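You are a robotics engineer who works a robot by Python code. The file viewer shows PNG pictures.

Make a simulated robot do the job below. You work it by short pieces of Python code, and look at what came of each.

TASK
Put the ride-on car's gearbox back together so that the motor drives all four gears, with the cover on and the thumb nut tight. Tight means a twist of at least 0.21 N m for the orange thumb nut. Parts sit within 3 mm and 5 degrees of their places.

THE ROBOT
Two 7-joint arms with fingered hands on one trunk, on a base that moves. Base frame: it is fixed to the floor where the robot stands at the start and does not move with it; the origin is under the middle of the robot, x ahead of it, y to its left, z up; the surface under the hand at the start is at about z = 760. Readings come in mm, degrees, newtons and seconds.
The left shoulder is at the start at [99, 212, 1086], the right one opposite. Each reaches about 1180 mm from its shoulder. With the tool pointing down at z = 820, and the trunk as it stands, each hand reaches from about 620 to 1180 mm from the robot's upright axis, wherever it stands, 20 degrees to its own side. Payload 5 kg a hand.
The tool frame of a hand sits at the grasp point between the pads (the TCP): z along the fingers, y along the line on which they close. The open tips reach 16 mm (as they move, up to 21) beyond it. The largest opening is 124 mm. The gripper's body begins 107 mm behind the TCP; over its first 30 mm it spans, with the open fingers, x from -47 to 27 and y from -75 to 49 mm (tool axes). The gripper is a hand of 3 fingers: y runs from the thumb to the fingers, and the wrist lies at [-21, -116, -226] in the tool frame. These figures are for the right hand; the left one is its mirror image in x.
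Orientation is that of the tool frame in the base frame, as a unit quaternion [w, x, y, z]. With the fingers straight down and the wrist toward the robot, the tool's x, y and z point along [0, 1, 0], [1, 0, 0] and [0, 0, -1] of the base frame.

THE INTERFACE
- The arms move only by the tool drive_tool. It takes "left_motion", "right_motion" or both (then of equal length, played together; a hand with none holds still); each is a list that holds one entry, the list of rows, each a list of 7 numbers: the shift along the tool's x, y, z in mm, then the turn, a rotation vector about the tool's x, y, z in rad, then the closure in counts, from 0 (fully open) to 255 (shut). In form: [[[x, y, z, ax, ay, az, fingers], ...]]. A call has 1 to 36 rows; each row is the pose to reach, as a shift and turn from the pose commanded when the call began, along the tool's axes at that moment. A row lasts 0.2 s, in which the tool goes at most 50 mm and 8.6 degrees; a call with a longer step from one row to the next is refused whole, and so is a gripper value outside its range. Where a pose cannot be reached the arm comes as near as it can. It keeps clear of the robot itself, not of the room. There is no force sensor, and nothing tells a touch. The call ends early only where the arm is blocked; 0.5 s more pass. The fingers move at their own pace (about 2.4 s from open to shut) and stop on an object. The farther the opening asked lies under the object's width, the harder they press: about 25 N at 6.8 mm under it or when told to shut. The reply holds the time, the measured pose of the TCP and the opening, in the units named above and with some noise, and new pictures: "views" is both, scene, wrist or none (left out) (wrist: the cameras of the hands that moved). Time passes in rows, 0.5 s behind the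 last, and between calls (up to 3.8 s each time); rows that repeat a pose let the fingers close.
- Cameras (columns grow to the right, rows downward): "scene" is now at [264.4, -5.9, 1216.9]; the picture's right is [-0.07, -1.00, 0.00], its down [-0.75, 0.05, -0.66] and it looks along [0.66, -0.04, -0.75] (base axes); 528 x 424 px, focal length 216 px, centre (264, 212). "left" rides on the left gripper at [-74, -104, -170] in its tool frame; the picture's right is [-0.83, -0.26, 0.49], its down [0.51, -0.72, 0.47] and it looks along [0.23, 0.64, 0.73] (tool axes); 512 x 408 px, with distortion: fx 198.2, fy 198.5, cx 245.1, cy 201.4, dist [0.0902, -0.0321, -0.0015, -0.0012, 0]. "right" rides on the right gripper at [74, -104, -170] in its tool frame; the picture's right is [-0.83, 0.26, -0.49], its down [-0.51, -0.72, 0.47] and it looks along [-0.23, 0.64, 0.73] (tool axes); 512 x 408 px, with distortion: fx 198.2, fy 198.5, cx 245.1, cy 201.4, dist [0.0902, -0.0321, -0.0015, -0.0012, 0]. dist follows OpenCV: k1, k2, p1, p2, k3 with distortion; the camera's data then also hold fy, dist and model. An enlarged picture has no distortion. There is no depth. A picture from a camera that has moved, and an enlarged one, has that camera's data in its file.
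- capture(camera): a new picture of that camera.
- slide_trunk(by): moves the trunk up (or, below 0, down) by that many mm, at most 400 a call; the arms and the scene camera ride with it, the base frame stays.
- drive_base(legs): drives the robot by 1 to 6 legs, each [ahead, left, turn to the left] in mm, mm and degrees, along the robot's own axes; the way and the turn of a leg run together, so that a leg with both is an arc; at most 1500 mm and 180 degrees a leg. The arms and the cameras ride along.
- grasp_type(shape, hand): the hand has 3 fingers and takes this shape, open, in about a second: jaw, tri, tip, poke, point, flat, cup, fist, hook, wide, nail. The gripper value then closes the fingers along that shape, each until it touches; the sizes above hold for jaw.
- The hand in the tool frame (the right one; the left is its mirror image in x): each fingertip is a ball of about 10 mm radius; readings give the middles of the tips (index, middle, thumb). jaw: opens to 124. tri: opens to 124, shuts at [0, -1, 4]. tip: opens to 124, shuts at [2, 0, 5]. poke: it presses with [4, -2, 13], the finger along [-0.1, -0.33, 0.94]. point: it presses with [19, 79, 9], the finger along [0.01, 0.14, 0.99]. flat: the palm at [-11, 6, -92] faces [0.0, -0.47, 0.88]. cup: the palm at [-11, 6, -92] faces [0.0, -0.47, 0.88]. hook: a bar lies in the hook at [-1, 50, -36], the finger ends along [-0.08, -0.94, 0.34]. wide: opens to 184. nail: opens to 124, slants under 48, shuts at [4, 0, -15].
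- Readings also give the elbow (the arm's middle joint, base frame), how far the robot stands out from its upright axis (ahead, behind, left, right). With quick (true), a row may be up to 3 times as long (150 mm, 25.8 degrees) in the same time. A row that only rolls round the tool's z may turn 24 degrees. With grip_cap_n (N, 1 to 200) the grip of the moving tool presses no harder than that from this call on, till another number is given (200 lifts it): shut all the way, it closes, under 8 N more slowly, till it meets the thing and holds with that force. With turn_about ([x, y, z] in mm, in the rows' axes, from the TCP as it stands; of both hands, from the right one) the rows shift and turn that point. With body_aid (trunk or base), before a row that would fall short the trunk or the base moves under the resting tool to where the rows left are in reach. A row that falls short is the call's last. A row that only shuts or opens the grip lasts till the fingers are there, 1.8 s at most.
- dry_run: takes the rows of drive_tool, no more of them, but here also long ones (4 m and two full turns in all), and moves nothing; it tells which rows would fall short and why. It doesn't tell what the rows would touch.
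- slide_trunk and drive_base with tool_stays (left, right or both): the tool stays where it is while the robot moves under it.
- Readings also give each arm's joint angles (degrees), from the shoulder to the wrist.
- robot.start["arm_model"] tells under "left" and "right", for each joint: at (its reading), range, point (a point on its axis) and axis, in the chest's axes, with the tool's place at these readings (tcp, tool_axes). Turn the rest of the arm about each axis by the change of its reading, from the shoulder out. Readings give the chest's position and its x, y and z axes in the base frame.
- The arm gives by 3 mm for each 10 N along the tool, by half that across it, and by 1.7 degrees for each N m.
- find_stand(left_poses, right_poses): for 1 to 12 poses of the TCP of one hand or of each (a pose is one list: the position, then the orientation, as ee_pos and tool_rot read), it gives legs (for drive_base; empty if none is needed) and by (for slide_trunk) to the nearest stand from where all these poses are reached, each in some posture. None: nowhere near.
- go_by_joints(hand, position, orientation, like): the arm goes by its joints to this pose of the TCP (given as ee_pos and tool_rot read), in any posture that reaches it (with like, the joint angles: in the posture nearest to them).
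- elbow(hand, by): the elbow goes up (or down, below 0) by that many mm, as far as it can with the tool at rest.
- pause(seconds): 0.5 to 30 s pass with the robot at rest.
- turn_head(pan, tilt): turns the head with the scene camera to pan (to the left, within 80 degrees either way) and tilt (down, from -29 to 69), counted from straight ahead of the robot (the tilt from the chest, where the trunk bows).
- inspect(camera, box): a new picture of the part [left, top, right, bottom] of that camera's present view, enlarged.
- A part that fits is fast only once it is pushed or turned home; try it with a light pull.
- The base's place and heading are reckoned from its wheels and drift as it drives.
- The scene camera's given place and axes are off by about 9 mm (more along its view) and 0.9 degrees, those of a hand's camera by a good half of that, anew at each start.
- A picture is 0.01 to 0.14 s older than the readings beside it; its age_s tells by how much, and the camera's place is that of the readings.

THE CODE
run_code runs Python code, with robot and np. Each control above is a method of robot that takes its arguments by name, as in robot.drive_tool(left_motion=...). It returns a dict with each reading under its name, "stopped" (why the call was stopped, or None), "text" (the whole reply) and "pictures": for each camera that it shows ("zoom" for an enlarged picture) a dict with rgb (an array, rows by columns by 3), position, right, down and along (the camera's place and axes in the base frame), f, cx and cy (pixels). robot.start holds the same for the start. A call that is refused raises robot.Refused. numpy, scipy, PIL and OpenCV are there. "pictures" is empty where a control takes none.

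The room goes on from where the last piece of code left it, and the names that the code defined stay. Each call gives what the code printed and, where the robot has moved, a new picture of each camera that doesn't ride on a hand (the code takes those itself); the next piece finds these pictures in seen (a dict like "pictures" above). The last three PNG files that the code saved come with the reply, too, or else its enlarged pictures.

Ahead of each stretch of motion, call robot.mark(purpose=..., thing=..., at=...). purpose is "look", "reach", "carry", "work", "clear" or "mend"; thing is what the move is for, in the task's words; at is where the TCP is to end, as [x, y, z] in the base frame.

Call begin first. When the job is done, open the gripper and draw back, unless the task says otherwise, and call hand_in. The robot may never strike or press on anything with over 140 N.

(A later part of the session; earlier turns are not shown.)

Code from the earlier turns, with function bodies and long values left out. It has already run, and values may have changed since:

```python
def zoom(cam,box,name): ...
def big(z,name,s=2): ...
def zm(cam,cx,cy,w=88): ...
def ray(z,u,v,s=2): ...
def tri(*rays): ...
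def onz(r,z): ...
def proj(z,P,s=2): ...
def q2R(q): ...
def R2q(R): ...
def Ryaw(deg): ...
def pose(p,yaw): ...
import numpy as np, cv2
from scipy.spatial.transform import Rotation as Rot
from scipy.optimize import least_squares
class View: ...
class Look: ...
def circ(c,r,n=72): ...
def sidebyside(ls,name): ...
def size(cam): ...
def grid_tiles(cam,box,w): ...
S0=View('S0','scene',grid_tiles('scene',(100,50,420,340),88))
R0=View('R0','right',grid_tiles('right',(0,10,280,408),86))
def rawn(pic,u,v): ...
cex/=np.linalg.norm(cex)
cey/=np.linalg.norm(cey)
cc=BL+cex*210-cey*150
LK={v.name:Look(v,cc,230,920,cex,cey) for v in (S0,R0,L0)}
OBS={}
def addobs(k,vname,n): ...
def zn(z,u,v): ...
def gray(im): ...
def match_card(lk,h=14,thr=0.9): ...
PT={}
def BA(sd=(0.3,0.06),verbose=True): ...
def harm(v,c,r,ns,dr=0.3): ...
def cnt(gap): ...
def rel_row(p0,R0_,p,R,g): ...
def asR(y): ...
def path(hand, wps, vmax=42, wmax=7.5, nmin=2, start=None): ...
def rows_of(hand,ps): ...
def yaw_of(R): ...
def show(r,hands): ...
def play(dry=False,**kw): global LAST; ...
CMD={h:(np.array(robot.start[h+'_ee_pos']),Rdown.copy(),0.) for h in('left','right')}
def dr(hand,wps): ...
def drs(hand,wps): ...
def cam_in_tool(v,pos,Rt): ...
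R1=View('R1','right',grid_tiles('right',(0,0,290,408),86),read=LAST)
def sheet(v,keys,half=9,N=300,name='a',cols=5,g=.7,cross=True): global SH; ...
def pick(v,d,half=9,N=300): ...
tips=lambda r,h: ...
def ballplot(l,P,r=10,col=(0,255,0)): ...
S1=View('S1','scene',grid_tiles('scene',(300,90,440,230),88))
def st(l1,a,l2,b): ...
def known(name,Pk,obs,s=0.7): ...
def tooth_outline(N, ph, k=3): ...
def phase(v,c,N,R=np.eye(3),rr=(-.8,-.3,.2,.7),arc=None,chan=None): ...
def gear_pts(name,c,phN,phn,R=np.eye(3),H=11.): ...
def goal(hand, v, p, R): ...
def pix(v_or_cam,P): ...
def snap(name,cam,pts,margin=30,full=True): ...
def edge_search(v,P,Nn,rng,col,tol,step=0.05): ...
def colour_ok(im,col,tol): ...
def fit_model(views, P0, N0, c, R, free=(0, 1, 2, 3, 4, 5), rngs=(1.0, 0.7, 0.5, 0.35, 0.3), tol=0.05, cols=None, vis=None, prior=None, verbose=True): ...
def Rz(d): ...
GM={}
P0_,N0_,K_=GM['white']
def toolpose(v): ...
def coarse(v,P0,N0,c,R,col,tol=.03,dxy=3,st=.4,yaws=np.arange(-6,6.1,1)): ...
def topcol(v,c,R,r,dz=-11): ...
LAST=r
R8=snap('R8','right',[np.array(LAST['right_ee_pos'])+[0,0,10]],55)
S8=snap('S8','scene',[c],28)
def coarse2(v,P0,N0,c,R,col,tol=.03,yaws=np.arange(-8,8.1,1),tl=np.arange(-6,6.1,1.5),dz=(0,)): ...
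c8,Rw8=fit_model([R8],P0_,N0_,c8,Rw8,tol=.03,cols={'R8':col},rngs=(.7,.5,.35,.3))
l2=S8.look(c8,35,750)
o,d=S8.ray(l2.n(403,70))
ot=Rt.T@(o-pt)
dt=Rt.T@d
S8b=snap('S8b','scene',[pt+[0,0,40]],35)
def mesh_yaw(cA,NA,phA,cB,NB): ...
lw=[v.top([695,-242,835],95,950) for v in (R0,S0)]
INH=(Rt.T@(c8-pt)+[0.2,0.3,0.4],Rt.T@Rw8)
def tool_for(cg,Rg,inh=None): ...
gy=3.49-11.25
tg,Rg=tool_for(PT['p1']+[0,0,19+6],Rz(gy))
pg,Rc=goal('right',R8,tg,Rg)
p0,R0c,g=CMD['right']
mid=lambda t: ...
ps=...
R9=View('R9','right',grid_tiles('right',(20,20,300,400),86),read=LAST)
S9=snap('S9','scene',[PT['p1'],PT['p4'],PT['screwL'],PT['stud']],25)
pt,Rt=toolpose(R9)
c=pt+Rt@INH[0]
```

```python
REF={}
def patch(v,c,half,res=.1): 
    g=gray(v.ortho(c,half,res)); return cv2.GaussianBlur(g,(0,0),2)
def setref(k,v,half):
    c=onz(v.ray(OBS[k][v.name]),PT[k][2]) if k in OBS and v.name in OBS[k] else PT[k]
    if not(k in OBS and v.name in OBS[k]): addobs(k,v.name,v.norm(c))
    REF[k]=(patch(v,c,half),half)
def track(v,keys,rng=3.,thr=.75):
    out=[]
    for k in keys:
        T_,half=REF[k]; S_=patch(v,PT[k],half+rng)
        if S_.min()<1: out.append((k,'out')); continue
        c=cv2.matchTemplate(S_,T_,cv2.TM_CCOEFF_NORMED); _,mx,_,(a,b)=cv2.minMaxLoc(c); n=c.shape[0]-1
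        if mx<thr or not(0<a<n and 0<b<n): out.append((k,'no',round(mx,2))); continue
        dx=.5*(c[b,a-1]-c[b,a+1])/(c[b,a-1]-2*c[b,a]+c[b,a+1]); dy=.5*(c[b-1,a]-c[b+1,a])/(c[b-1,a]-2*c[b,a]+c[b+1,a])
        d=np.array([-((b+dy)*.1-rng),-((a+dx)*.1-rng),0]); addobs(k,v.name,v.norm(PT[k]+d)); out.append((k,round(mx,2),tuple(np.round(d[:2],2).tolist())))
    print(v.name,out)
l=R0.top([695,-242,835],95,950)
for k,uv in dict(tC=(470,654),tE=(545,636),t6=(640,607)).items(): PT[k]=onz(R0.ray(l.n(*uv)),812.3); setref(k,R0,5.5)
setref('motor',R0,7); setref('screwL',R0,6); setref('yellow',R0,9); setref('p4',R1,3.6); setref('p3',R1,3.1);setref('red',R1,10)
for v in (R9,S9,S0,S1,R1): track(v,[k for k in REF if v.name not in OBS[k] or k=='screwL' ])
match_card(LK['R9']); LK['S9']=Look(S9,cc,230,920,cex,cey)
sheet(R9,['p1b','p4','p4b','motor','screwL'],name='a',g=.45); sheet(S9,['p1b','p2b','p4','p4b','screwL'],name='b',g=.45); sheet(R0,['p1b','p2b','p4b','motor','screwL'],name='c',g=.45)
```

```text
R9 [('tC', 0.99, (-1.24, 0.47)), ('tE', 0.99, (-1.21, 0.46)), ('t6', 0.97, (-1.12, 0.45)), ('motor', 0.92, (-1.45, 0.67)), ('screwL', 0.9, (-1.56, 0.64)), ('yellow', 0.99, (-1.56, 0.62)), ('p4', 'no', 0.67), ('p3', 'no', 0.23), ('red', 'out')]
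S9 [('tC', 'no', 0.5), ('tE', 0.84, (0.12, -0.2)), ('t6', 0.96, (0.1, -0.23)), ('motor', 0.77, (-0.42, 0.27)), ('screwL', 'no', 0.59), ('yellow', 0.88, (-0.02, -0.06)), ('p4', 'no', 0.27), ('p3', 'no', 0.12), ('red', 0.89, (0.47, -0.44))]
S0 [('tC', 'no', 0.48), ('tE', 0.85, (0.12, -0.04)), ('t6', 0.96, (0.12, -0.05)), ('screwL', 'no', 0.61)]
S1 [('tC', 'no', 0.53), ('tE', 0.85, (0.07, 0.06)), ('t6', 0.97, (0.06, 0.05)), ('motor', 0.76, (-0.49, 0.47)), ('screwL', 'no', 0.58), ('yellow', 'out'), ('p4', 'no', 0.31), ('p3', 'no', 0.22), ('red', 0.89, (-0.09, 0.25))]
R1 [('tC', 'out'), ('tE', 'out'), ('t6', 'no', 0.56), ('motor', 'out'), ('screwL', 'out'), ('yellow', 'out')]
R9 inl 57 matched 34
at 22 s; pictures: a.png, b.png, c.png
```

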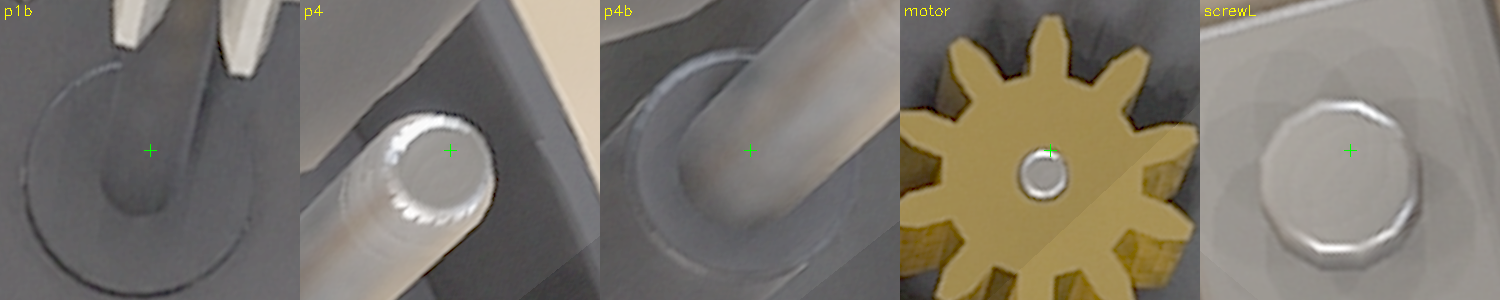

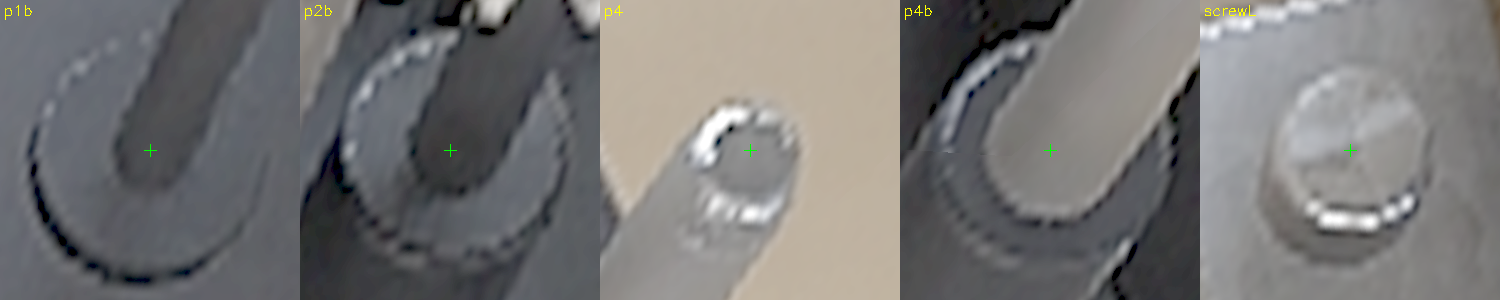

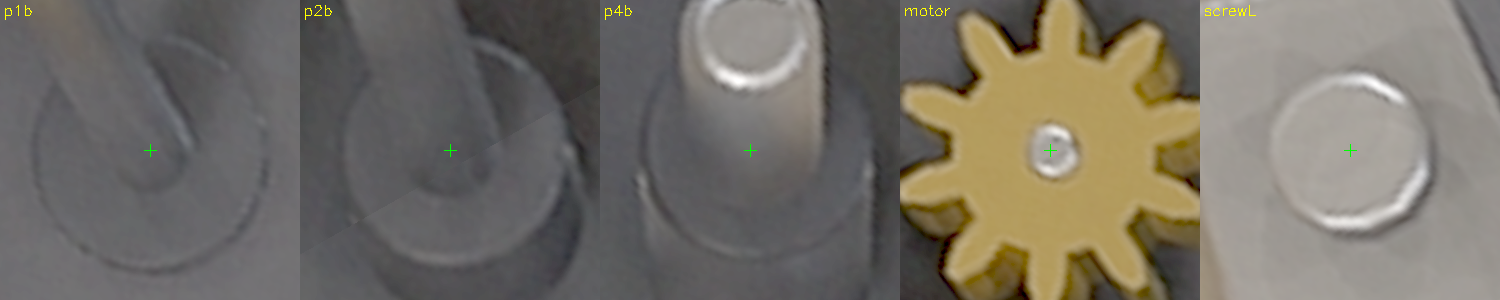

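```python
pick(R9,dict(p1b=(141,177),p4=(142,167),p4b=(147,165)))
pick(S9,dict(p1b=(149,153),p2b=(155,143),p4=(152,154),p4b=(153,152),screwL=(154,145)))
pick(R0,dict(p1b=(150,153),p2b=(155,148),p4b=(158,141)))
track(S0,['motor'],thr=.7)
for k in ('tE',):
    for v in('S0','S1','S9'): OBS[k].pop(v,None)
BA(sd=(0.7,0.13))
def gearfit(v,c,Rw,col,model=None,**kw):
    P0,N0,_=model or GM[CUR]
    return fit_model(v if isinstance(v,list) else [v],P0,N0,c,Rw,cols=col if isinstance(col,dict) else {x.name:col for x in (v if isinstance(v,list) else [v])},**kw)
CUR='white'
pt,Rt=toolpose(R9); c=pt+Rt@(Rt.T@Rt@INH[0]); Rw=Rt@INH[1]
col=np.array([165,162,158.]); print(topcol(R9,c,Rw,22))
c9,Rw9=gearfit(R9,c,Rw,col,tol=.03,rngs=(.7,.5,.35,.3))
print('in tool',Rt.T@(c9-pt),np.degrees(Rt.T@Rw9[:,2]))
c9s,Rw9s=gearfit(S9,c9,Rw9,col,tol=.03,free=(0,1),rngs=(1.,.7,.5,.35,.3))
c9b,Rw9b=gearfit([R9,S9],c9,Rw9,col,tol=.03,rngs=(1.,.7,.5,.35,.3))
for cc_,RR in((c9,Rw9),(c9s,Rw9s),(c9b,Rw9b)): print('hole bottom - pin',cc_-RR[:,2]*19-PT['p1'])
sidebyside([R9.look(c9,35,750).gain(.8).dots(c9b+P0_@Rw9b.T,(255,0,0)),S9.look(c9,35,750).gain(.8).dots(c9b+P0_@Rw9b.T,(255,0,0))],'a')
print('motor phase',phase(R9,PT['motor'],10,chan=(1,0,-1)))
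```

```text
S0 [('motor', 0.74, (-0.41, 0.4))]
scene [-6.08 -9.55 14.54 -0.07  0.17 -0.14] +- [1.16 1.12 0.95 0.12 0.11 0.09]
right [ 6.88 -1.88 -8.15  0.02 -0.2  -0.27] +- [0.66 0.69 0.72 0.12 0.1  0.1 ]
left [ 1.81 -2.04  5.08  0.3  -0.1   0.07] +- [1.   0.91 1.35 0.16 0.16 0.13]
L0 76 rms 0.14 d [ 0.1  -0.11  0.16  0.04 -0.01  0.01] []
R0 125 rms 0.18 d [ 0.32  0.08 -0.55 -0.14 -0.01  0.03] []
R1 27 rms 0.21 d [ 0.19 -0.01  0.39  0.02 -0.08 -0.04] []
R2b 14 rms 0.13 d [-0.42 -0.25 -0.42  0.09 -0.07 -0.05] []
R9 43 rms 0.3 d [0.29 0.07 0.33 0.03 0.12 0.02] []
S0 59 rms 0.19 d [-0.05 -0.04  0.02  0.   -0.01 -0.  ] []
S1 17 rms 0.55 d [-0.16  0.    0.19  0.01  0.01  0.01] []
S1L 2 rms 0.46 d [ 0.02  0.   -0.08  0.01 -0.02 -0.01] []
S2b 1 rms 0.03 d [ 0.07  0.01 -0.04 -0.    0.04  0.  ] []
S9 9 rms 0.24 d [-0.   -0.17  0.01 -0.02 -0.01 -0.01] []
p1 [ 704.96 -202.81  866.41] [0.58 0.49 0.77]
p2 [ 731.   -228.26  866.39] [0.59 0.5  0.75]
p3 [ 724.87 -266.78  866.51] [0.54 0.49 0.73]
p4 [ 687.78 -282.65  866.5 ] [0.54 0.5  0.72]
stud [ 692.22 -241.92  898.88] [0.57 0.51 0.78]
motor [ 671.21 -206.38  821.58] [0.57 0.5  0.79]
p1b [ 704.84 -202.88  812.94] [0.59 0.48 0.82]
studb [ 692.15 -241.66  812.6 ] [0.6  0.52 0.88]
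p2b [ 731.11 -228.44  822.77] [0.61 0.5  0.81]
p4b [ 687.87 -282.86  842.95] [0.57 0.53 0.78]
screwL [ 680.94 -159.96  766.42] [0.63 0.49 0.89]
white [ 787.17 -406.31  779.08] [0.66 0.63 0.83]
red [ 907.19 -414.92  779.13] [0.83 0.71 0.85]
yellow [648.6  -89.08 779.04] [0.62 0.5  0.83]
cover [740.24 220.1  817.88] [0.91 0.53 1.06]
Ridx [ 812.7  -414.05  895.14] [0.54 0.53 0.58]
Rthumb [ 751.49 -389.16  896.65] [0.53 0.54 0.67]
Lmid [ 800.64  311.82 1092.99] [0.52 0.5  0.5 ]
Lidx [ 800.46  287.27 1094.5 ] [0.51 0.48 0.49]
white2 [ 695.74 -404.33  779.08] [0.68 0.8  0.91]
tC [ 663.92 -239.18  812.3 ] [0.59 0.52 1.  ]
tE [ 667.7  -254.87  812.29] [0.59 0.53 0.97]
t6 [ 673.82 -274.77  812.27] [0.58 0.54 0.8 ]
[96.5 95.  94. ]
fit [('R9', 152, 0.19)] c [ 706.24 -204.72  893.  ] tilt [-0.47 -0.25] yaw -8.29 sd [0.16 0.04 0.22 0.15 0.16 0.08]
in tool [  3.23  -5.34 -16.31] [  0.09   0.57 -57.29]
fit [('S9', 76, 0.08)] c [ 705.73 -204.53  893.  ] tilt [-0.47 -0.25] yaw -8.29 sd [0.07 0.05]
fit [('R9', 155, 0.16), ('S9', 34, 0.12)] c [ 706.33 -204.75  892.87] tilt [-0.39 -0.23] yaw -8.32 sd [0.1  0.03 0.13 0.13 0.15 0.07]
hole bottom - pin [ 1.43 -1.83  7.6 ]
hole bottom - pin [ 0.93 -1.63  7.6 ]
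hole bottom - pin [ 1.5  -1.86  7.46]
motor phase (-3.8497718185038394, 13.252905161067888)
at 22 s; pictures: a.png
```

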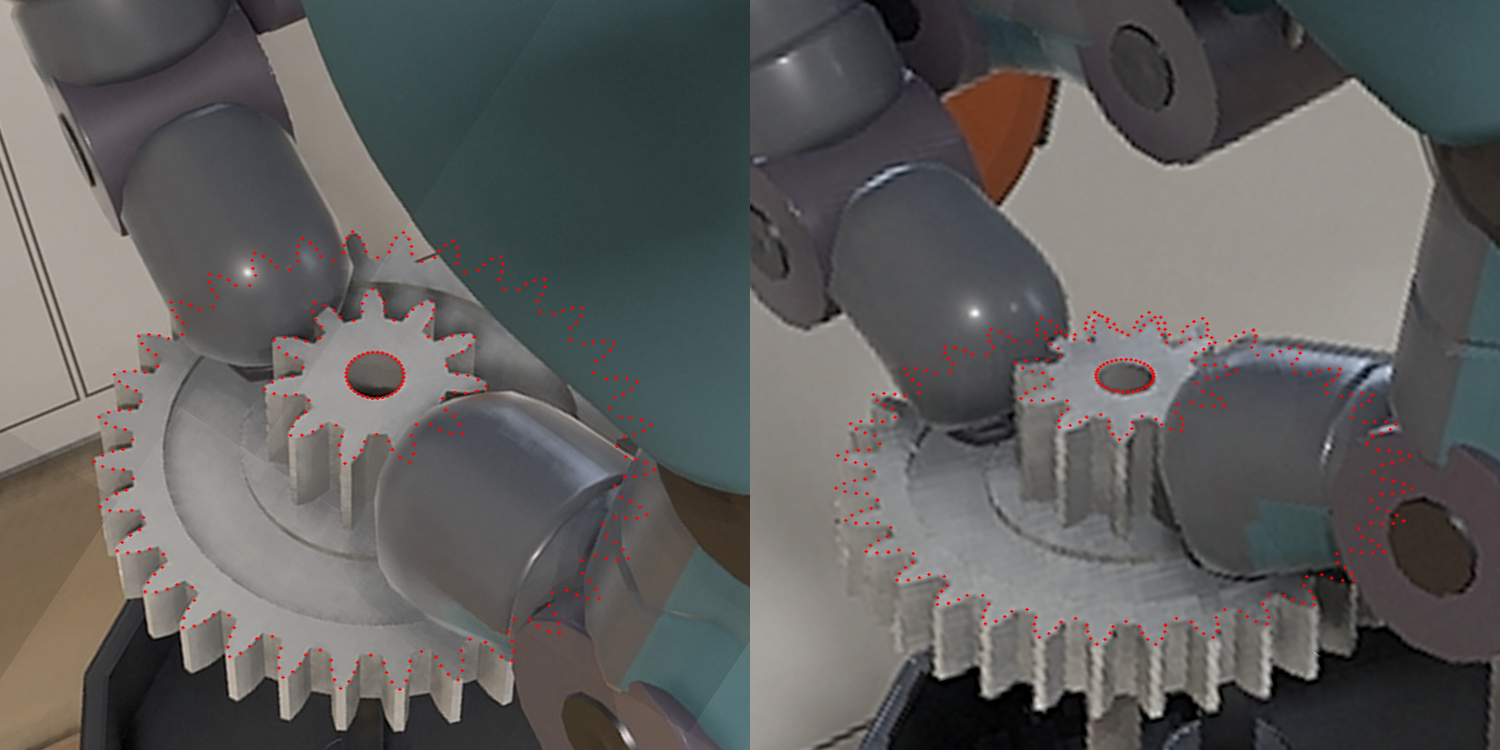

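```python
def scaled(m,s=1.0045): return (m[0]*s,m[1],m[2])
GM['white']=scaled(gear_pts('white',(0,0,0),0,-3.7)); P0_,N0_,K_=GM['white']
def locate(v,sd=(1.,.2)):
    ks=[k for k in OBS if v.name in OBS[k] and k in PT]; P=np.array([PT[k] for k in ks]); n=np.array([OBS[k][v.name] for k in ks]); sdv=np.array([sd[0]]*3+[sd[1]]*3)
    w=np.array([.5 if (k[0]=='c' and k[1].isdigit()) else 1 for k in ks])[:,None]
    s=least_squares(lambda d:np.concatenate([((v.norm(P,v.pose(d=d))-n)*2400*w).ravel(),d/sdv]),v.d,loss='soft_l1',f_scale=2)
    v.d=s.x; e=np.linalg.norm(v.norm(P)-n,axis=1)*1200
    print('locate',v.name,len(ks),'rms %.2f'%np.sqrt((e**2).mean()),v.d,[(k,round(float(x),1)) for k,x in zip(ks,e) if x>1.2])
def copyref(v,keys,half):
    for k in keys: REF[k+'@'+v.cam]=(patch(v,PT[k],half),half)
def track2(v,keys,rng=2.5,thr=.8):
    bak={}
    for k in keys:
        if k+'@'+v.cam in REF: bak[k]=REF.get(k); REF[k]=REF[k+'@'+v.cam]
    track(v,keys,rng,thr)
    for k,x in bak.items():
        if x is None: REF.pop(k)
        else: REF[k]=x
SK=['motor','screwL','yellow','t6','p4','p4b','p1b','p2b']; copyref(S9,SK,7.5)
copyref(R9,['p1b','p4','p4b'],7)
def move_part(hand,c,Rw,c_to,R_to):
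    # commanded pose that takes the held part from (c,Rw) to (c_to,R_to)
    pc,Rc,g=CMD[hand]; dR=R_to@Rw.T
    return np.asarray(c_to)+dR@(pc-c),dR@Rc
c9,Rw9=gearfit(R9,c9,Rw9,col,tol=.03,rngs=(.5,.35,.3)); print(c9-Rw9[:,2]*19-PT['p1'])
gy=-7.7
pg,Rc=move_part('right',c9,Rw9,PT['p1']+[0,0,19+2.2],Rz(gy)); p0=CMD['right'][0]
r=play(right=[(p0+(pg-p0)*[1,1,.5],Rc,255),(pg,Rc,255)])
RK=['motor','screwL','yellow','tC','tE','t6','p1b','p4','p4b']
def measure(n,hand,c,Rw,col,pin,RK,SK,tol=.03,H=19,box=None,card=True):
    box=box or ((20,60,300,400) if hand=='right' else (200,60,490,400))
    Rv=View(hand[0].upper()+str(n),hand,grid_tiles(hand,box,86),read=LAST)
    Sv=snap('S'+str(n),'scene',[PT['p1'],PT['p4'],PT['yellow'],PT['stud'],c],18,full=False)
    track2(Rv,RK,3.5)
    if card:
        try: match_card(Look(Rv,cc,230,920,cex,cey))
        except Exception as e: print('card',e)
    locate(Rv); track2(Sv,SK); locate(Sv,(.4,.05))
    c1,R1_=gearfit(Rv,c,Rw,col,tol=tol,rngs=(1.2,.9,.7,.5,.35,.3))
    c2,R2_=gearfit(Sv,c1,R1_,col,tol=tol,free=(0,1),rngs=(1.,.7,.5,.35,.3))
    print('hand cam: bottom-pin',c1-R1_[:,2]*H-PT[pin],' scene:',c2-R2_[:,2]*H-PT[pin])
    pt,Rt=toolpose(Rv); print('in tool',Rt.T@(c1-pt),np.degrees(Rt.T@R1_[:,2]),'tool',pt,'minus cmd',pt-CMD[hand][0])
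    P0=GM[CUR][0]
    sidebyside([Rv.look(c1-[0,0,15],55,750).gain(.75).dots(c1+P0@R1_.T,(255,0,0)),Sv.look(c1-[0,0,15],55,750).gain(.75).dots(c1+P0@R1_.T,(255,0,0))],'a')
    return c1,R1_,Rv,Sv
c10,Rw10,R10,S10=measure(10,'right',PT['p1']+[0,0,21.2],Rz(gy),col,'p1',RK,SK)
```

```text
fit [('R9', 160, 0.17)] c [ 706.66 -204.83  892.43] tilt [-0.48 -0.29] yaw -8.31 sd [0.16 0.04 0.23 0.15 0.17 0.07]
[ 1.85 -1.92  7.02]
2 rows
right pos [ 710.  -202.5  871.3] cmd [ 709.64 -202.32  871.3 ] yaw 21.03 z-axis [ 0.67 -0.04] gap 16.1 tips [[5.6, 13.7, -14.3], [-13.0, -4.2, -66.5], [2.1, -25.3, -17.2]] 
   q [95.5, 57.6, -51.5, 121.7, -119.6, 77.4, -144.9] elbow [351.7, -603.9, 964.3]
t 22.3 stopped None chest [83.5, 0.5, 1096.4] base [2.5, -2.1, -0.2]
R10 [('motor', 0.92, (1.74, -0.39)), ('screwL', 0.88, (1.7, -0.09)), ('yellow', 0.97, (1.42, 0.11)), ('tC', 0.99, (1.69, -0.67)), ('tE', 0.99, (1.72, -0.76)), ('t6', 0.95, (1.78, -0.77)), ('p1b', 'no', 0.75), ('p4', 0.93, (1.84, -0.78)), ('p4b', 0.97, (1.8, -0.84))]
R10 inl 49 matched 23
locate R10 31 rms 0.44 [-1.12  0.55  0.25 -0.12 -0.05  0.05] []
S10 [('motor', 0.92, (0.04, -0.15)), ('screwL', 0.89, (-0.03, -0.16)), ('yellow', 0.98, (-0.0, -0.15)), ('t6', 0.97, (-0.07, -0.15)), ('p4', 0.94, (-0.08, -0.12)), ('p4b', 'out'), ('p1b', 0.95, (-0.04, -0.19)), ('p2b', 'out')]
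locate S10 6 rms 0.07 [-0.06  0.   -0.01  0.   -0.01 -0.  ] []
fit [('R10', 154, 0.2)] c [ 704.07 -201.81  886.93] tilt [0.36 0.06] yaw -7.30 sd [0.17 0.04 0.24 0.17 0.16 0.09]
fit [('S10', 60, 0.06)] c [ 703.78 -201.83  886.93] tilt [0.36 0.06] yaw -7.30 sd [0.08 0.06]
hand cam: bottom-pin [-1.01  0.98  1.52]  scene: [-1.3   0.97  1.52]
in tool [  2.92  -4.94 -15.67] [ -0.2    0.77 -57.29] tool [ 709.86 -202.75  871.3 ] minus cmd [ 0.21 -0.43  0.  ]
at 22 s; pictures: scene, a.png
```

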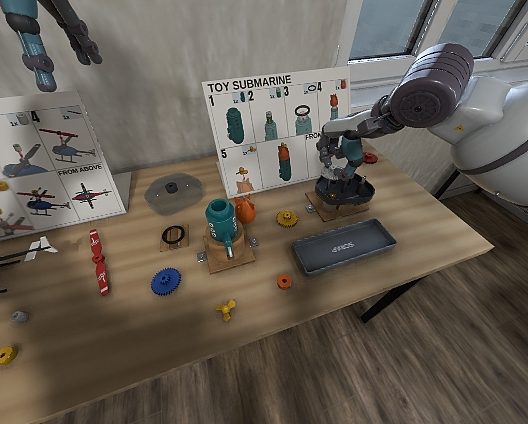

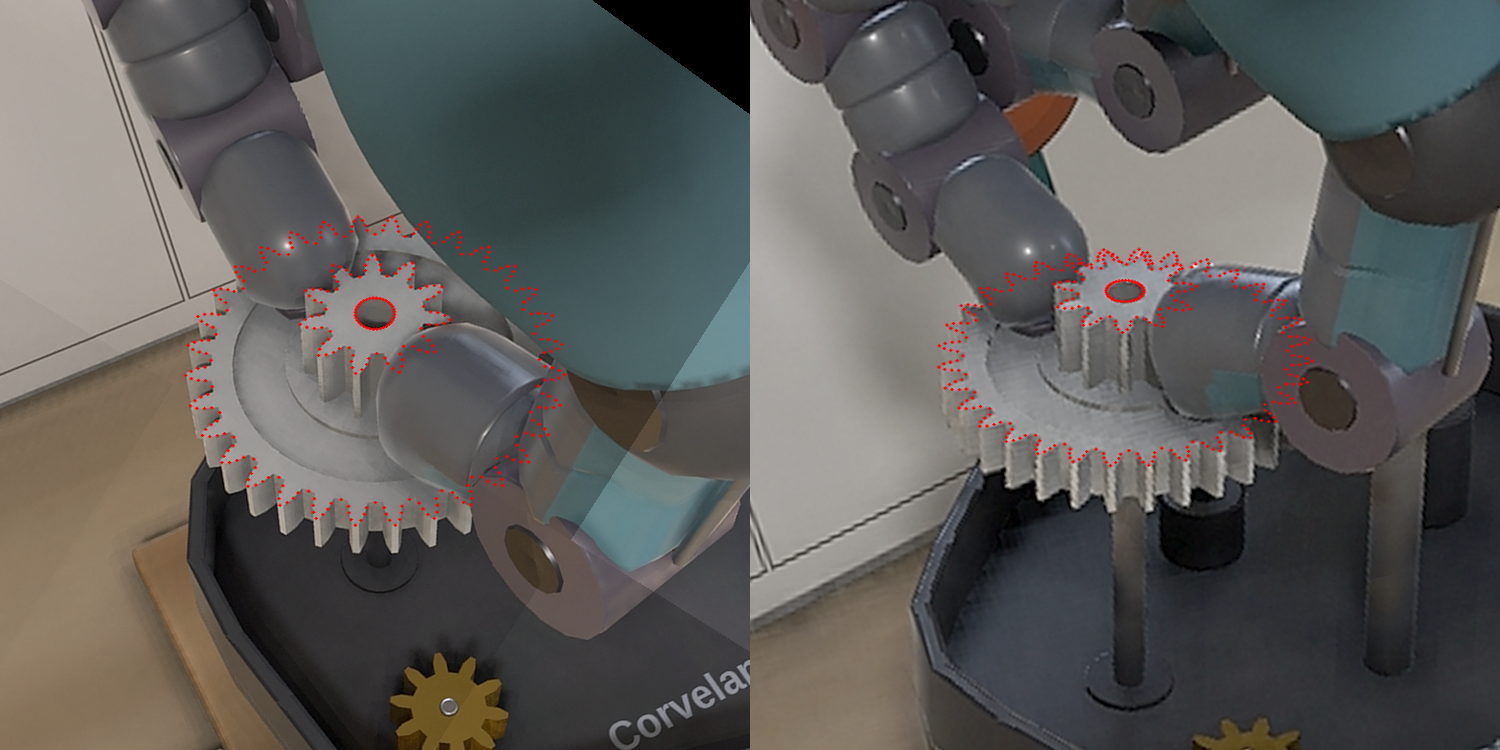

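```python
p0,Rc,g=CMD['right']; d=np.array([.85,-.8,0])
r=play(right=[(p0+d+[0,0,-z],Rc,255) for z in (.5,2.5,5,8)])
c11,Rw11,R11,S11=measure(11,'right',c10+d+[0,0,-8],Rw10,col,'p1',RK,SK)
```

```text
4 rows
right pos [ 710.7 -203.5  863.3] cmd [ 710.49 -203.12  863.3 ] yaw 21.03 z-axis [0.48 0.09] gap 16.1 tips [[5.6, 13.7, -14.3], [-13.0, -4.2, -66.5], [2.1, -25.3, -17.2]] 
   q [94.8, 57.7, -51.7, 121.6, -120.2, 76.7, -144.9] elbow [347.6, -600.0, 957.3]
t 23.5 stopped None chest [83.6, 0.5, 1096.4] base [2.5, -2.1, -0.2]
R11 [('motor', 0.93, (0.79, 0.81)), ('screwL', 0.89, (0.6, 1.13)), ('yellow', 0.99, (0.36, 1.38)), ('tC', 0.99, (0.7, 0.54)), ('tE', 0.99, (0.73, 0.45)), ('t6', 0.97, (0.76, 0.45)), ('p1b', 'no', 0.18), ('p4', 0.84, (0.9, 0.47)), ('p4b', 0.87, (1.0, 0.26))]
R11 inl 38 matched 29
locate R11 37 rms 0.52 [-0.36  1.34  0.65 -0.02  0.08  0.03] [('p4', 1.3)]
S11 [('motor', 0.93, (0.03, -0.12)), ('screwL', 0.9, (0.01, -0.11)), ('yellow', 0.98, (0.03, -0.11)), ('t6', 0.97, (-0.01, -0.1)), ('p4', 0.94, (0.0, -0.08)), ('p4b', 'out'), ('p1b', 0.95, (0.02, -0.17)), ('p2b', 'out')]
locate S11 6 rms 0.06 [-0.04  0.01 -0.01 -0.   -0.01 -0.  ] []
fit [('R11', 149, 0.18)] c [ 704.8  -202.8   878.36] tilt [-0.23  0.45] yaw -7.29 sd [0.16 0.04 0.23 0.18 0.13 0.1 ]
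fit [('S11', 79, 0.06)] c [ 704.68 -202.9   878.36] tilt [-0.23  0.45] yaw -7.29 sd [0.07 0.05]
hand cam: bottom-pin [-0.09 -0.14 -7.04]  scene: [-0.21 -0.24 -7.04]
in tool [  2.83  -4.77 -15.48] [  0.4    0.38 -57.29] tool [ 710.38 -203.71  862.92] minus cmd [-0.11 -0.59 -0.38]
at 23 s; pictures: scene, a.png
```

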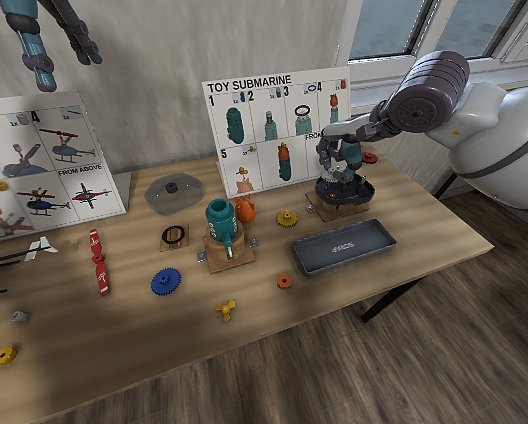

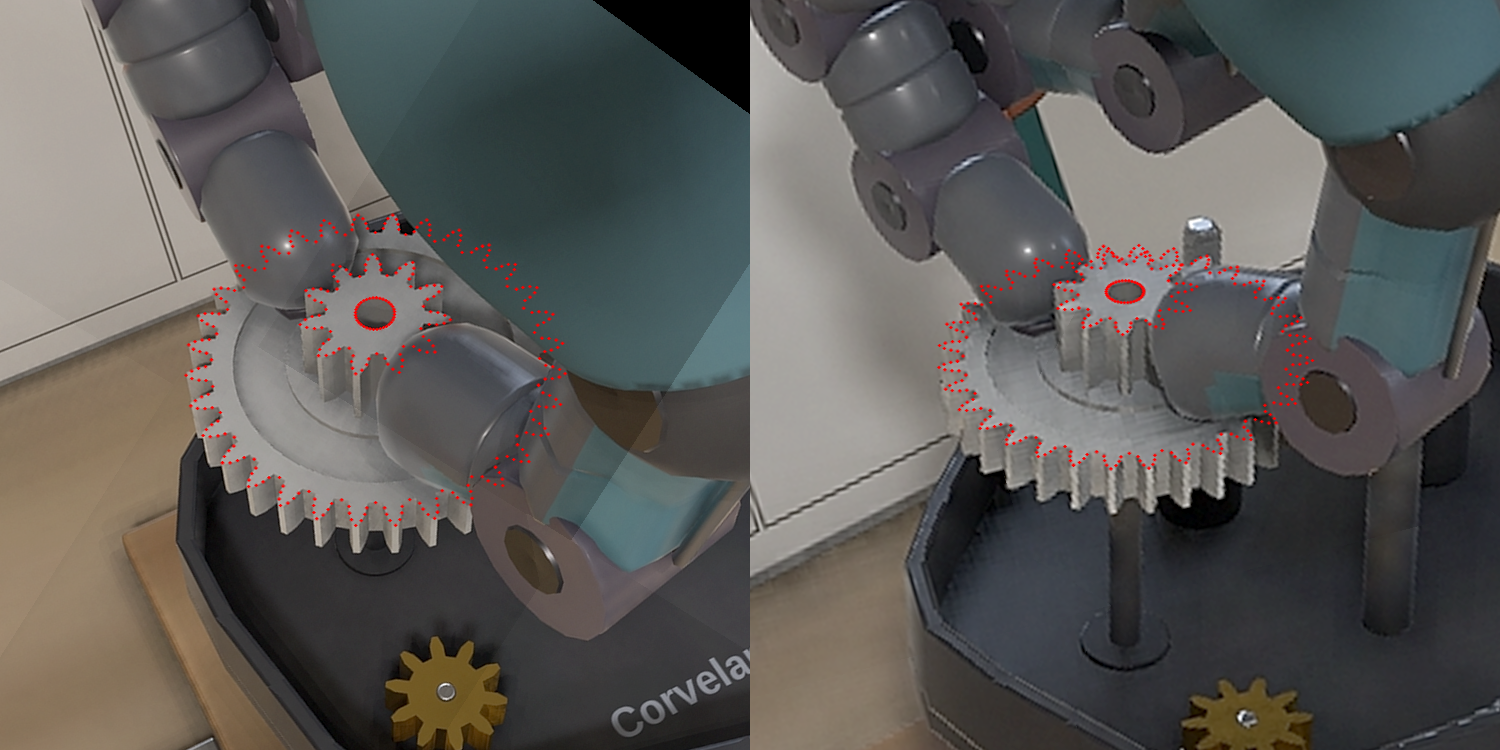

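```python
def tool_ray(v,l,uv,vt):
    pt,Rt=toolpose(vt); o,d=v.ray(l.n(*uv)); return Rt.T@(o-pt),Rt.T@d
print('middle DIP pin',tri(tool_ray(S8,S8.look(c8,35,750),(403,70),R8),tool_ray(S11,S11.look(c11-[0,0,15],55,750),(381,92),R11)))
pt,Rt=toolpose(R11); print('p2 in tool',Rt.T@(PT['p2']-pt),'stud',Rt.T@(PT['stud']-pt))
pg,Rc=move_part('right',c11,Rw11,[c11[0],c11[1],PT['p1b'][2]+19+3.5],Rz(-.3)@Rw11); p0,R0c,_=CMD['right']
D=p0[2]-pg[2]; print(D)
r=play(right=[(p0+(pg-p0)*z/D,Rc,255) for z in (6,14,22,29,34,38,41,D)])
c12,Rw12,R12,S12=measure(12,'right',c11+[0,0,-D],Rw11,col,'p1b',RK,SK)
```

```text
middle DIP pin (array([ -2.51,  -0.72, -45.37]), [0.06, 0.06])
p2 in tool [-30.35  10.41  -3.33] stud [-29.16 -30.45 -36.13]
42.92595775838254
8 rows
right pos [ 711.7 -205.2  820.3] cmd [ 710.49 -203.15  820.37] yaw 20.62 z-axis [0.57 0.02] gap 16.1 tips [[5.6, 13.7, -14.3], [-13.0, -4.2, -66.5], [2.1, -25.3, -17.2]] 
   q [91.1, 58.1, -53.2, 121.5, -124.0, 73.3, -144.1] elbow [339.8, -603.4, 943.4]
t 25.4 stopped None chest [83.6, 0.6, 1096.4] base [2.5, -2.1, -0.2]
R12 [('motor', 'no', 0.53), ('screwL', 0.86, (0.67, 0.08)), ('yellow', 0.99, (0.59, 0.12)), ('tC', 0.91, (0.65, -0.2)), ('tE', 0.99, (0.65, -0.21)), ('t6', 0.97, (0.65, -0.25)), ('p1b', 'no', 0.2), ('p4', 'out'), ('p4b', 'out')]
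R12 inl 26 matched 18
locate R12 23 rms 0.38 [-0.7   0.46 -0.11  0.03  0.05 -0.03] []
S12 [('motor', 'out'), ('screwL', 0.88, (-0.04, -0.02)), ('yellow', 0.98, (-0.03, -0.03)), ('t6', 0.97, (-0.08, -0.03)), ('p4', 0.81, (-0.1, 0.0)), ('p4b', 'out'), ('p1b', 'no', 0.09), ('p2b', 'out')]
locate S12 4 rms 0.04 [-0.01 -0.01 -0.    0.   -0.   -0.  ] []
fit [('R12', 128, 0.2)] c [ 704.92 -203.12  835.51] tilt [-0.23 -0.19] yaw -8.61 sd [0.18 0.04 0.26 0.23 0.18 0.13]
fit [('S12', 50, 0.06)] c [ 704.93 -203.29  835.51] tilt [-0.23 -0.19] yaw -8.61 sd [0.09 0.06]
hand cam: bottom-pin [ 0.16 -0.18  3.57]  scene: [ 0.17 -0.35  3.57]
in tool [  2.92  -4.53 -15.38] [ -0.2    0.17 -57.3 ] tool [ 710.3  -204.24  820.18] minus cmd [-0.19 -1.09 -0.19]
at 25 s; pictures: scene, a.png
```

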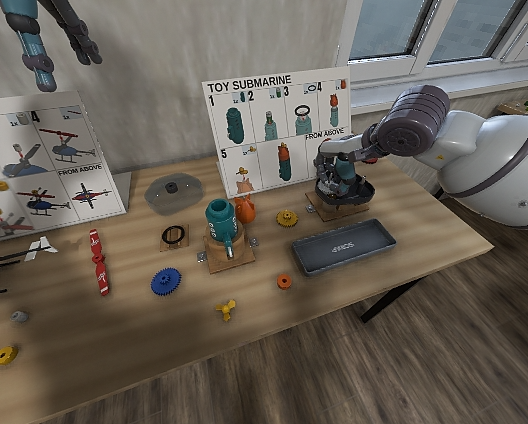

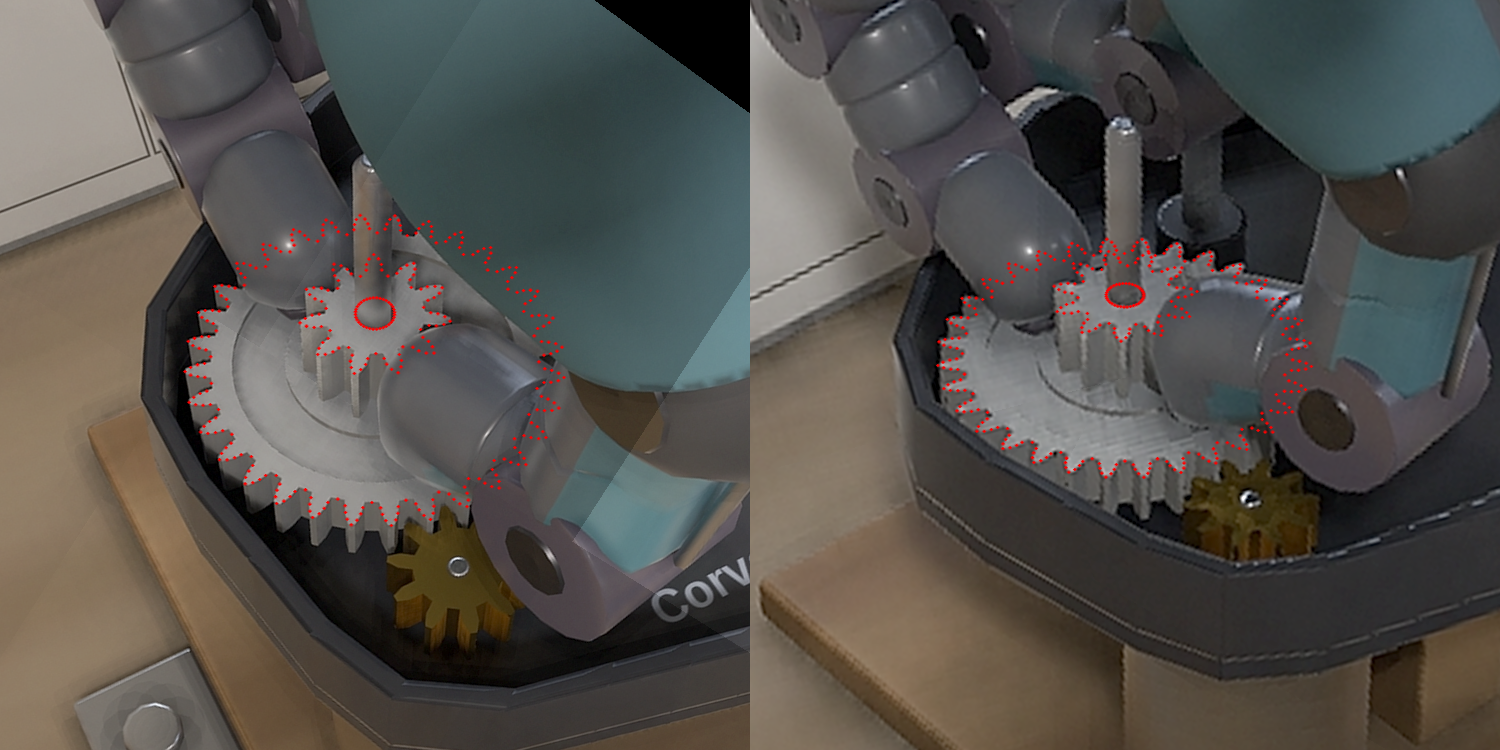

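```python
c=PT['yellow']
phN=phase(R0,c-[0,0,11],34,chan=(1,0,-1)); phn=phase(R0,c,12,chan=(1,0,-1)); print(phN,phn)
GM['yellow']=scaled(gear_pts('yellow',(0,0,0),0,phn[0]-phN[0])); CUR='yellow'
coly=topcol(R0,c,np.eye(3),23.5); print(coly,topcol(R11,c,np.eye(3),23.5))
cy,Ry=gearfit(R0,c,Rz(phN[0]),coly,tol=.06,free=(0,1,5))
cy,Ry=gearfit(R11,c,Rz(phN[0]),topcol(R11,c,np.eye(3),23.5),tol=.06,free=(0,1,5))
sidebyside([v.top(c,36,750).dots(cy+GM['yellow'][0]@Ry.T,(255,0,0)) for v in (R0,R11)],'a')
# tray rim and submarine
l1=S0.top((560,-150,785),130,900).gain(.7).save('b'); l2=R0.top((560,-150,785),130,900).gain(.7).save('c')
```

```text
(-4.449947957611044, 22.05958438836923) (-1.2535665293176177, 16.51908479698937)
[151. 107.  22.] [142.  101.5  19.5]
fit [('R0', 150, 0.12)] c [648.55 -89.1  779.04] tilt [0. 0.] yaw -4.35 sd [0.02 0.03 0.05]
fit [('R11', 289, 0.23)] c [648.56 -89.05 779.04] tilt [0. 0.] yaw -4.35 sd [0.01 0.01 0.03]
at 25 s; pictures: a.png, b.png, c.png
```

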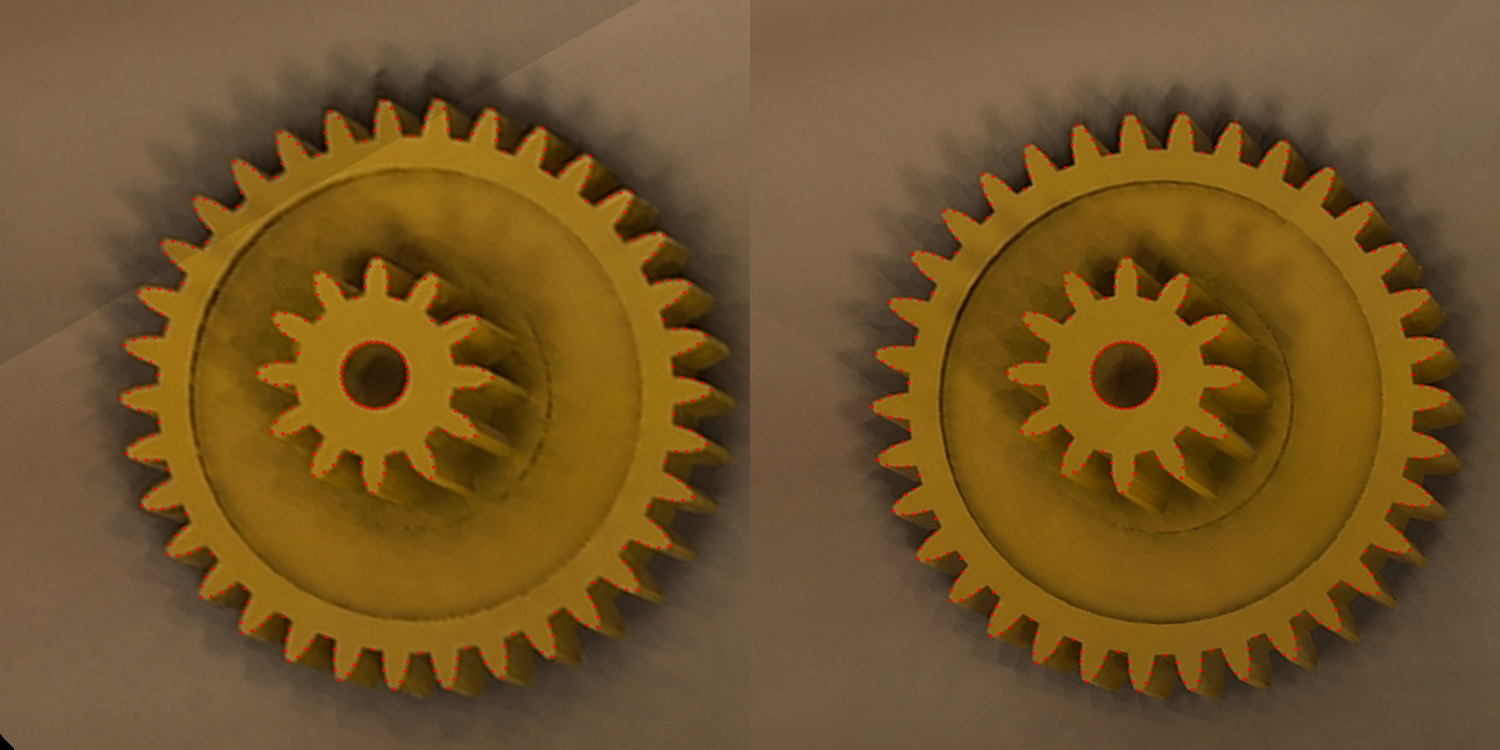

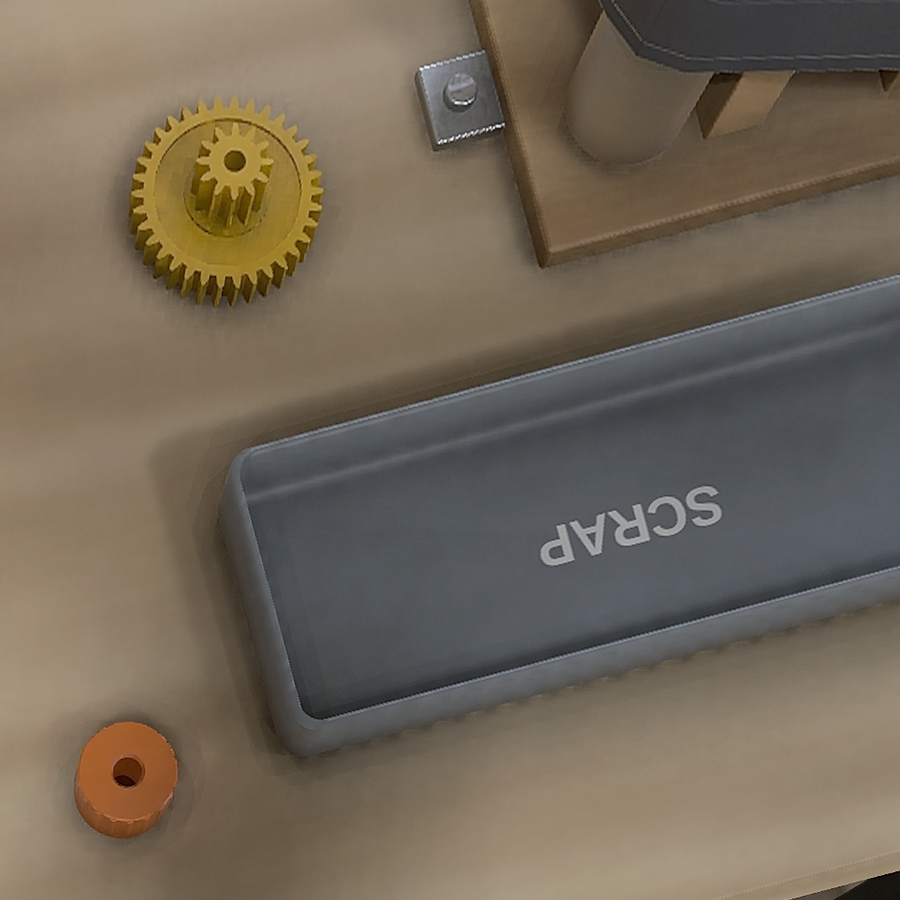

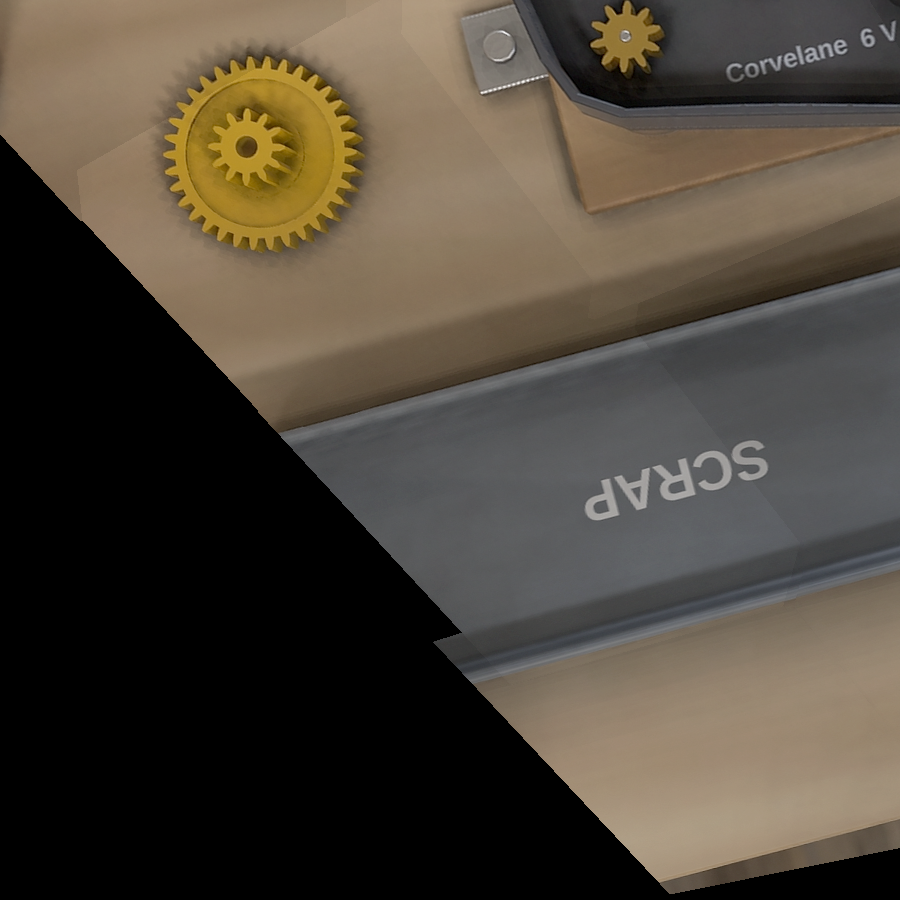

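```python
p0,Rc,g=CMD['right']; sh=Rc@np.array([0,-2.5,0])
robot.mark(purpose='clear',thing='white gear',at=[float(x) for x in p0+sh+[0,0,58]])
ps=[(p0,Rc,200),(p0+sh+[0,0,3],Rc,198),(p0+sh+[0,0,14],Rc,194),(p0+sh+[0,0,32],Rc,192),(p0+sh+[0,0,48],Rc,190),(p0+sh+[0,0,58],Rc,190)]
r=play(right=ps)
CUR='white'
c13,Rw13,R13,S13=measure(13,'right',PT['p1b']+[0,0,19],Rw12,col,'p1b',RK+['p2b'][:0],SK)
```

```text
6 rows
right pos [ 709.5 -205.   878. ] cmd [ 708.15 -204.03  878.34] yaw 20.62 z-axis [0.64 0.12] gap 31.7 tips [[4.0, 25.4, -14.6], [-12.8, -4.0, -56.7], [2.5, -25.8, -16.8]] 
   q [95.8, 57.7, -50.9, 122.0, -119.3, 78.3, -144.4] elbow [351.2, -600.7, 964.6]
t 27.8 stopped None chest [83.4, 0.5, 1096.4] base [2.5, -2.1, -0.2]
R13 [('motor', 'out'), ('screwL', 0.89, (-0.27, -0.04)), ('yellow', 0.98, (-0.43, -0.04)), ('tC', 0.99, (-0.26, -0.31)), ('tE', 0.99, (-0.24, -0.36)), ('t6', 0.98, (-0.21, -0.33)), ('p1b', 'no', 0.3), ('p4', 0.97, (-0.21, -0.34)), ('p4b', 0.9, (-0.12, -0.42))]
R13 inl 48 matched 25
locate R13 32 rms 0.42 [ 0.11 -0.11  0.74 -0.02 -0.02  0.06] []
S13 [('motor', 'no', 0.51), ('screwL', 0.88, (-0.01, -0.03)), ('yellow', 0.98, (-0.01, -0.03)), ('t6', 0.97, (-0.05, -0.0)), ('p4', 0.99, (-0.05, -0.02)), ('p4b', 'out'), ('p1b', 'no', 0.11), ('p2b', 'out')]
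locate S13 4 rms 0.03 [-0.01 -0.01 -0.01  0.   -0.   -0.  ] []
fit [('R13', 197, 0.22)] c [ 705.06 -202.8   832.01] tilt [-0.1   0.02] yaw -8.31 sd [0.12 0.04 0.24 0.14 0.15 0.06]
fit [('S13', 114, 0.06)] c [ 704.92 -202.9   832.01] tilt [-0.1   0.02] yaw -8.31 sd [0.06 0.04]
hand cam: bottom-pin [0.25 0.07 0.07]  scene: [ 0.11 -0.04  0.07]
in tool [ 2.73 -2.57 46.26] [ -0.09   0.43 -57.29] tool [ 707.99 -204.49  878.29] minus cmd [-0.16 -0.45 -0.05]
at 28 s; pictures: scene, a.png
```

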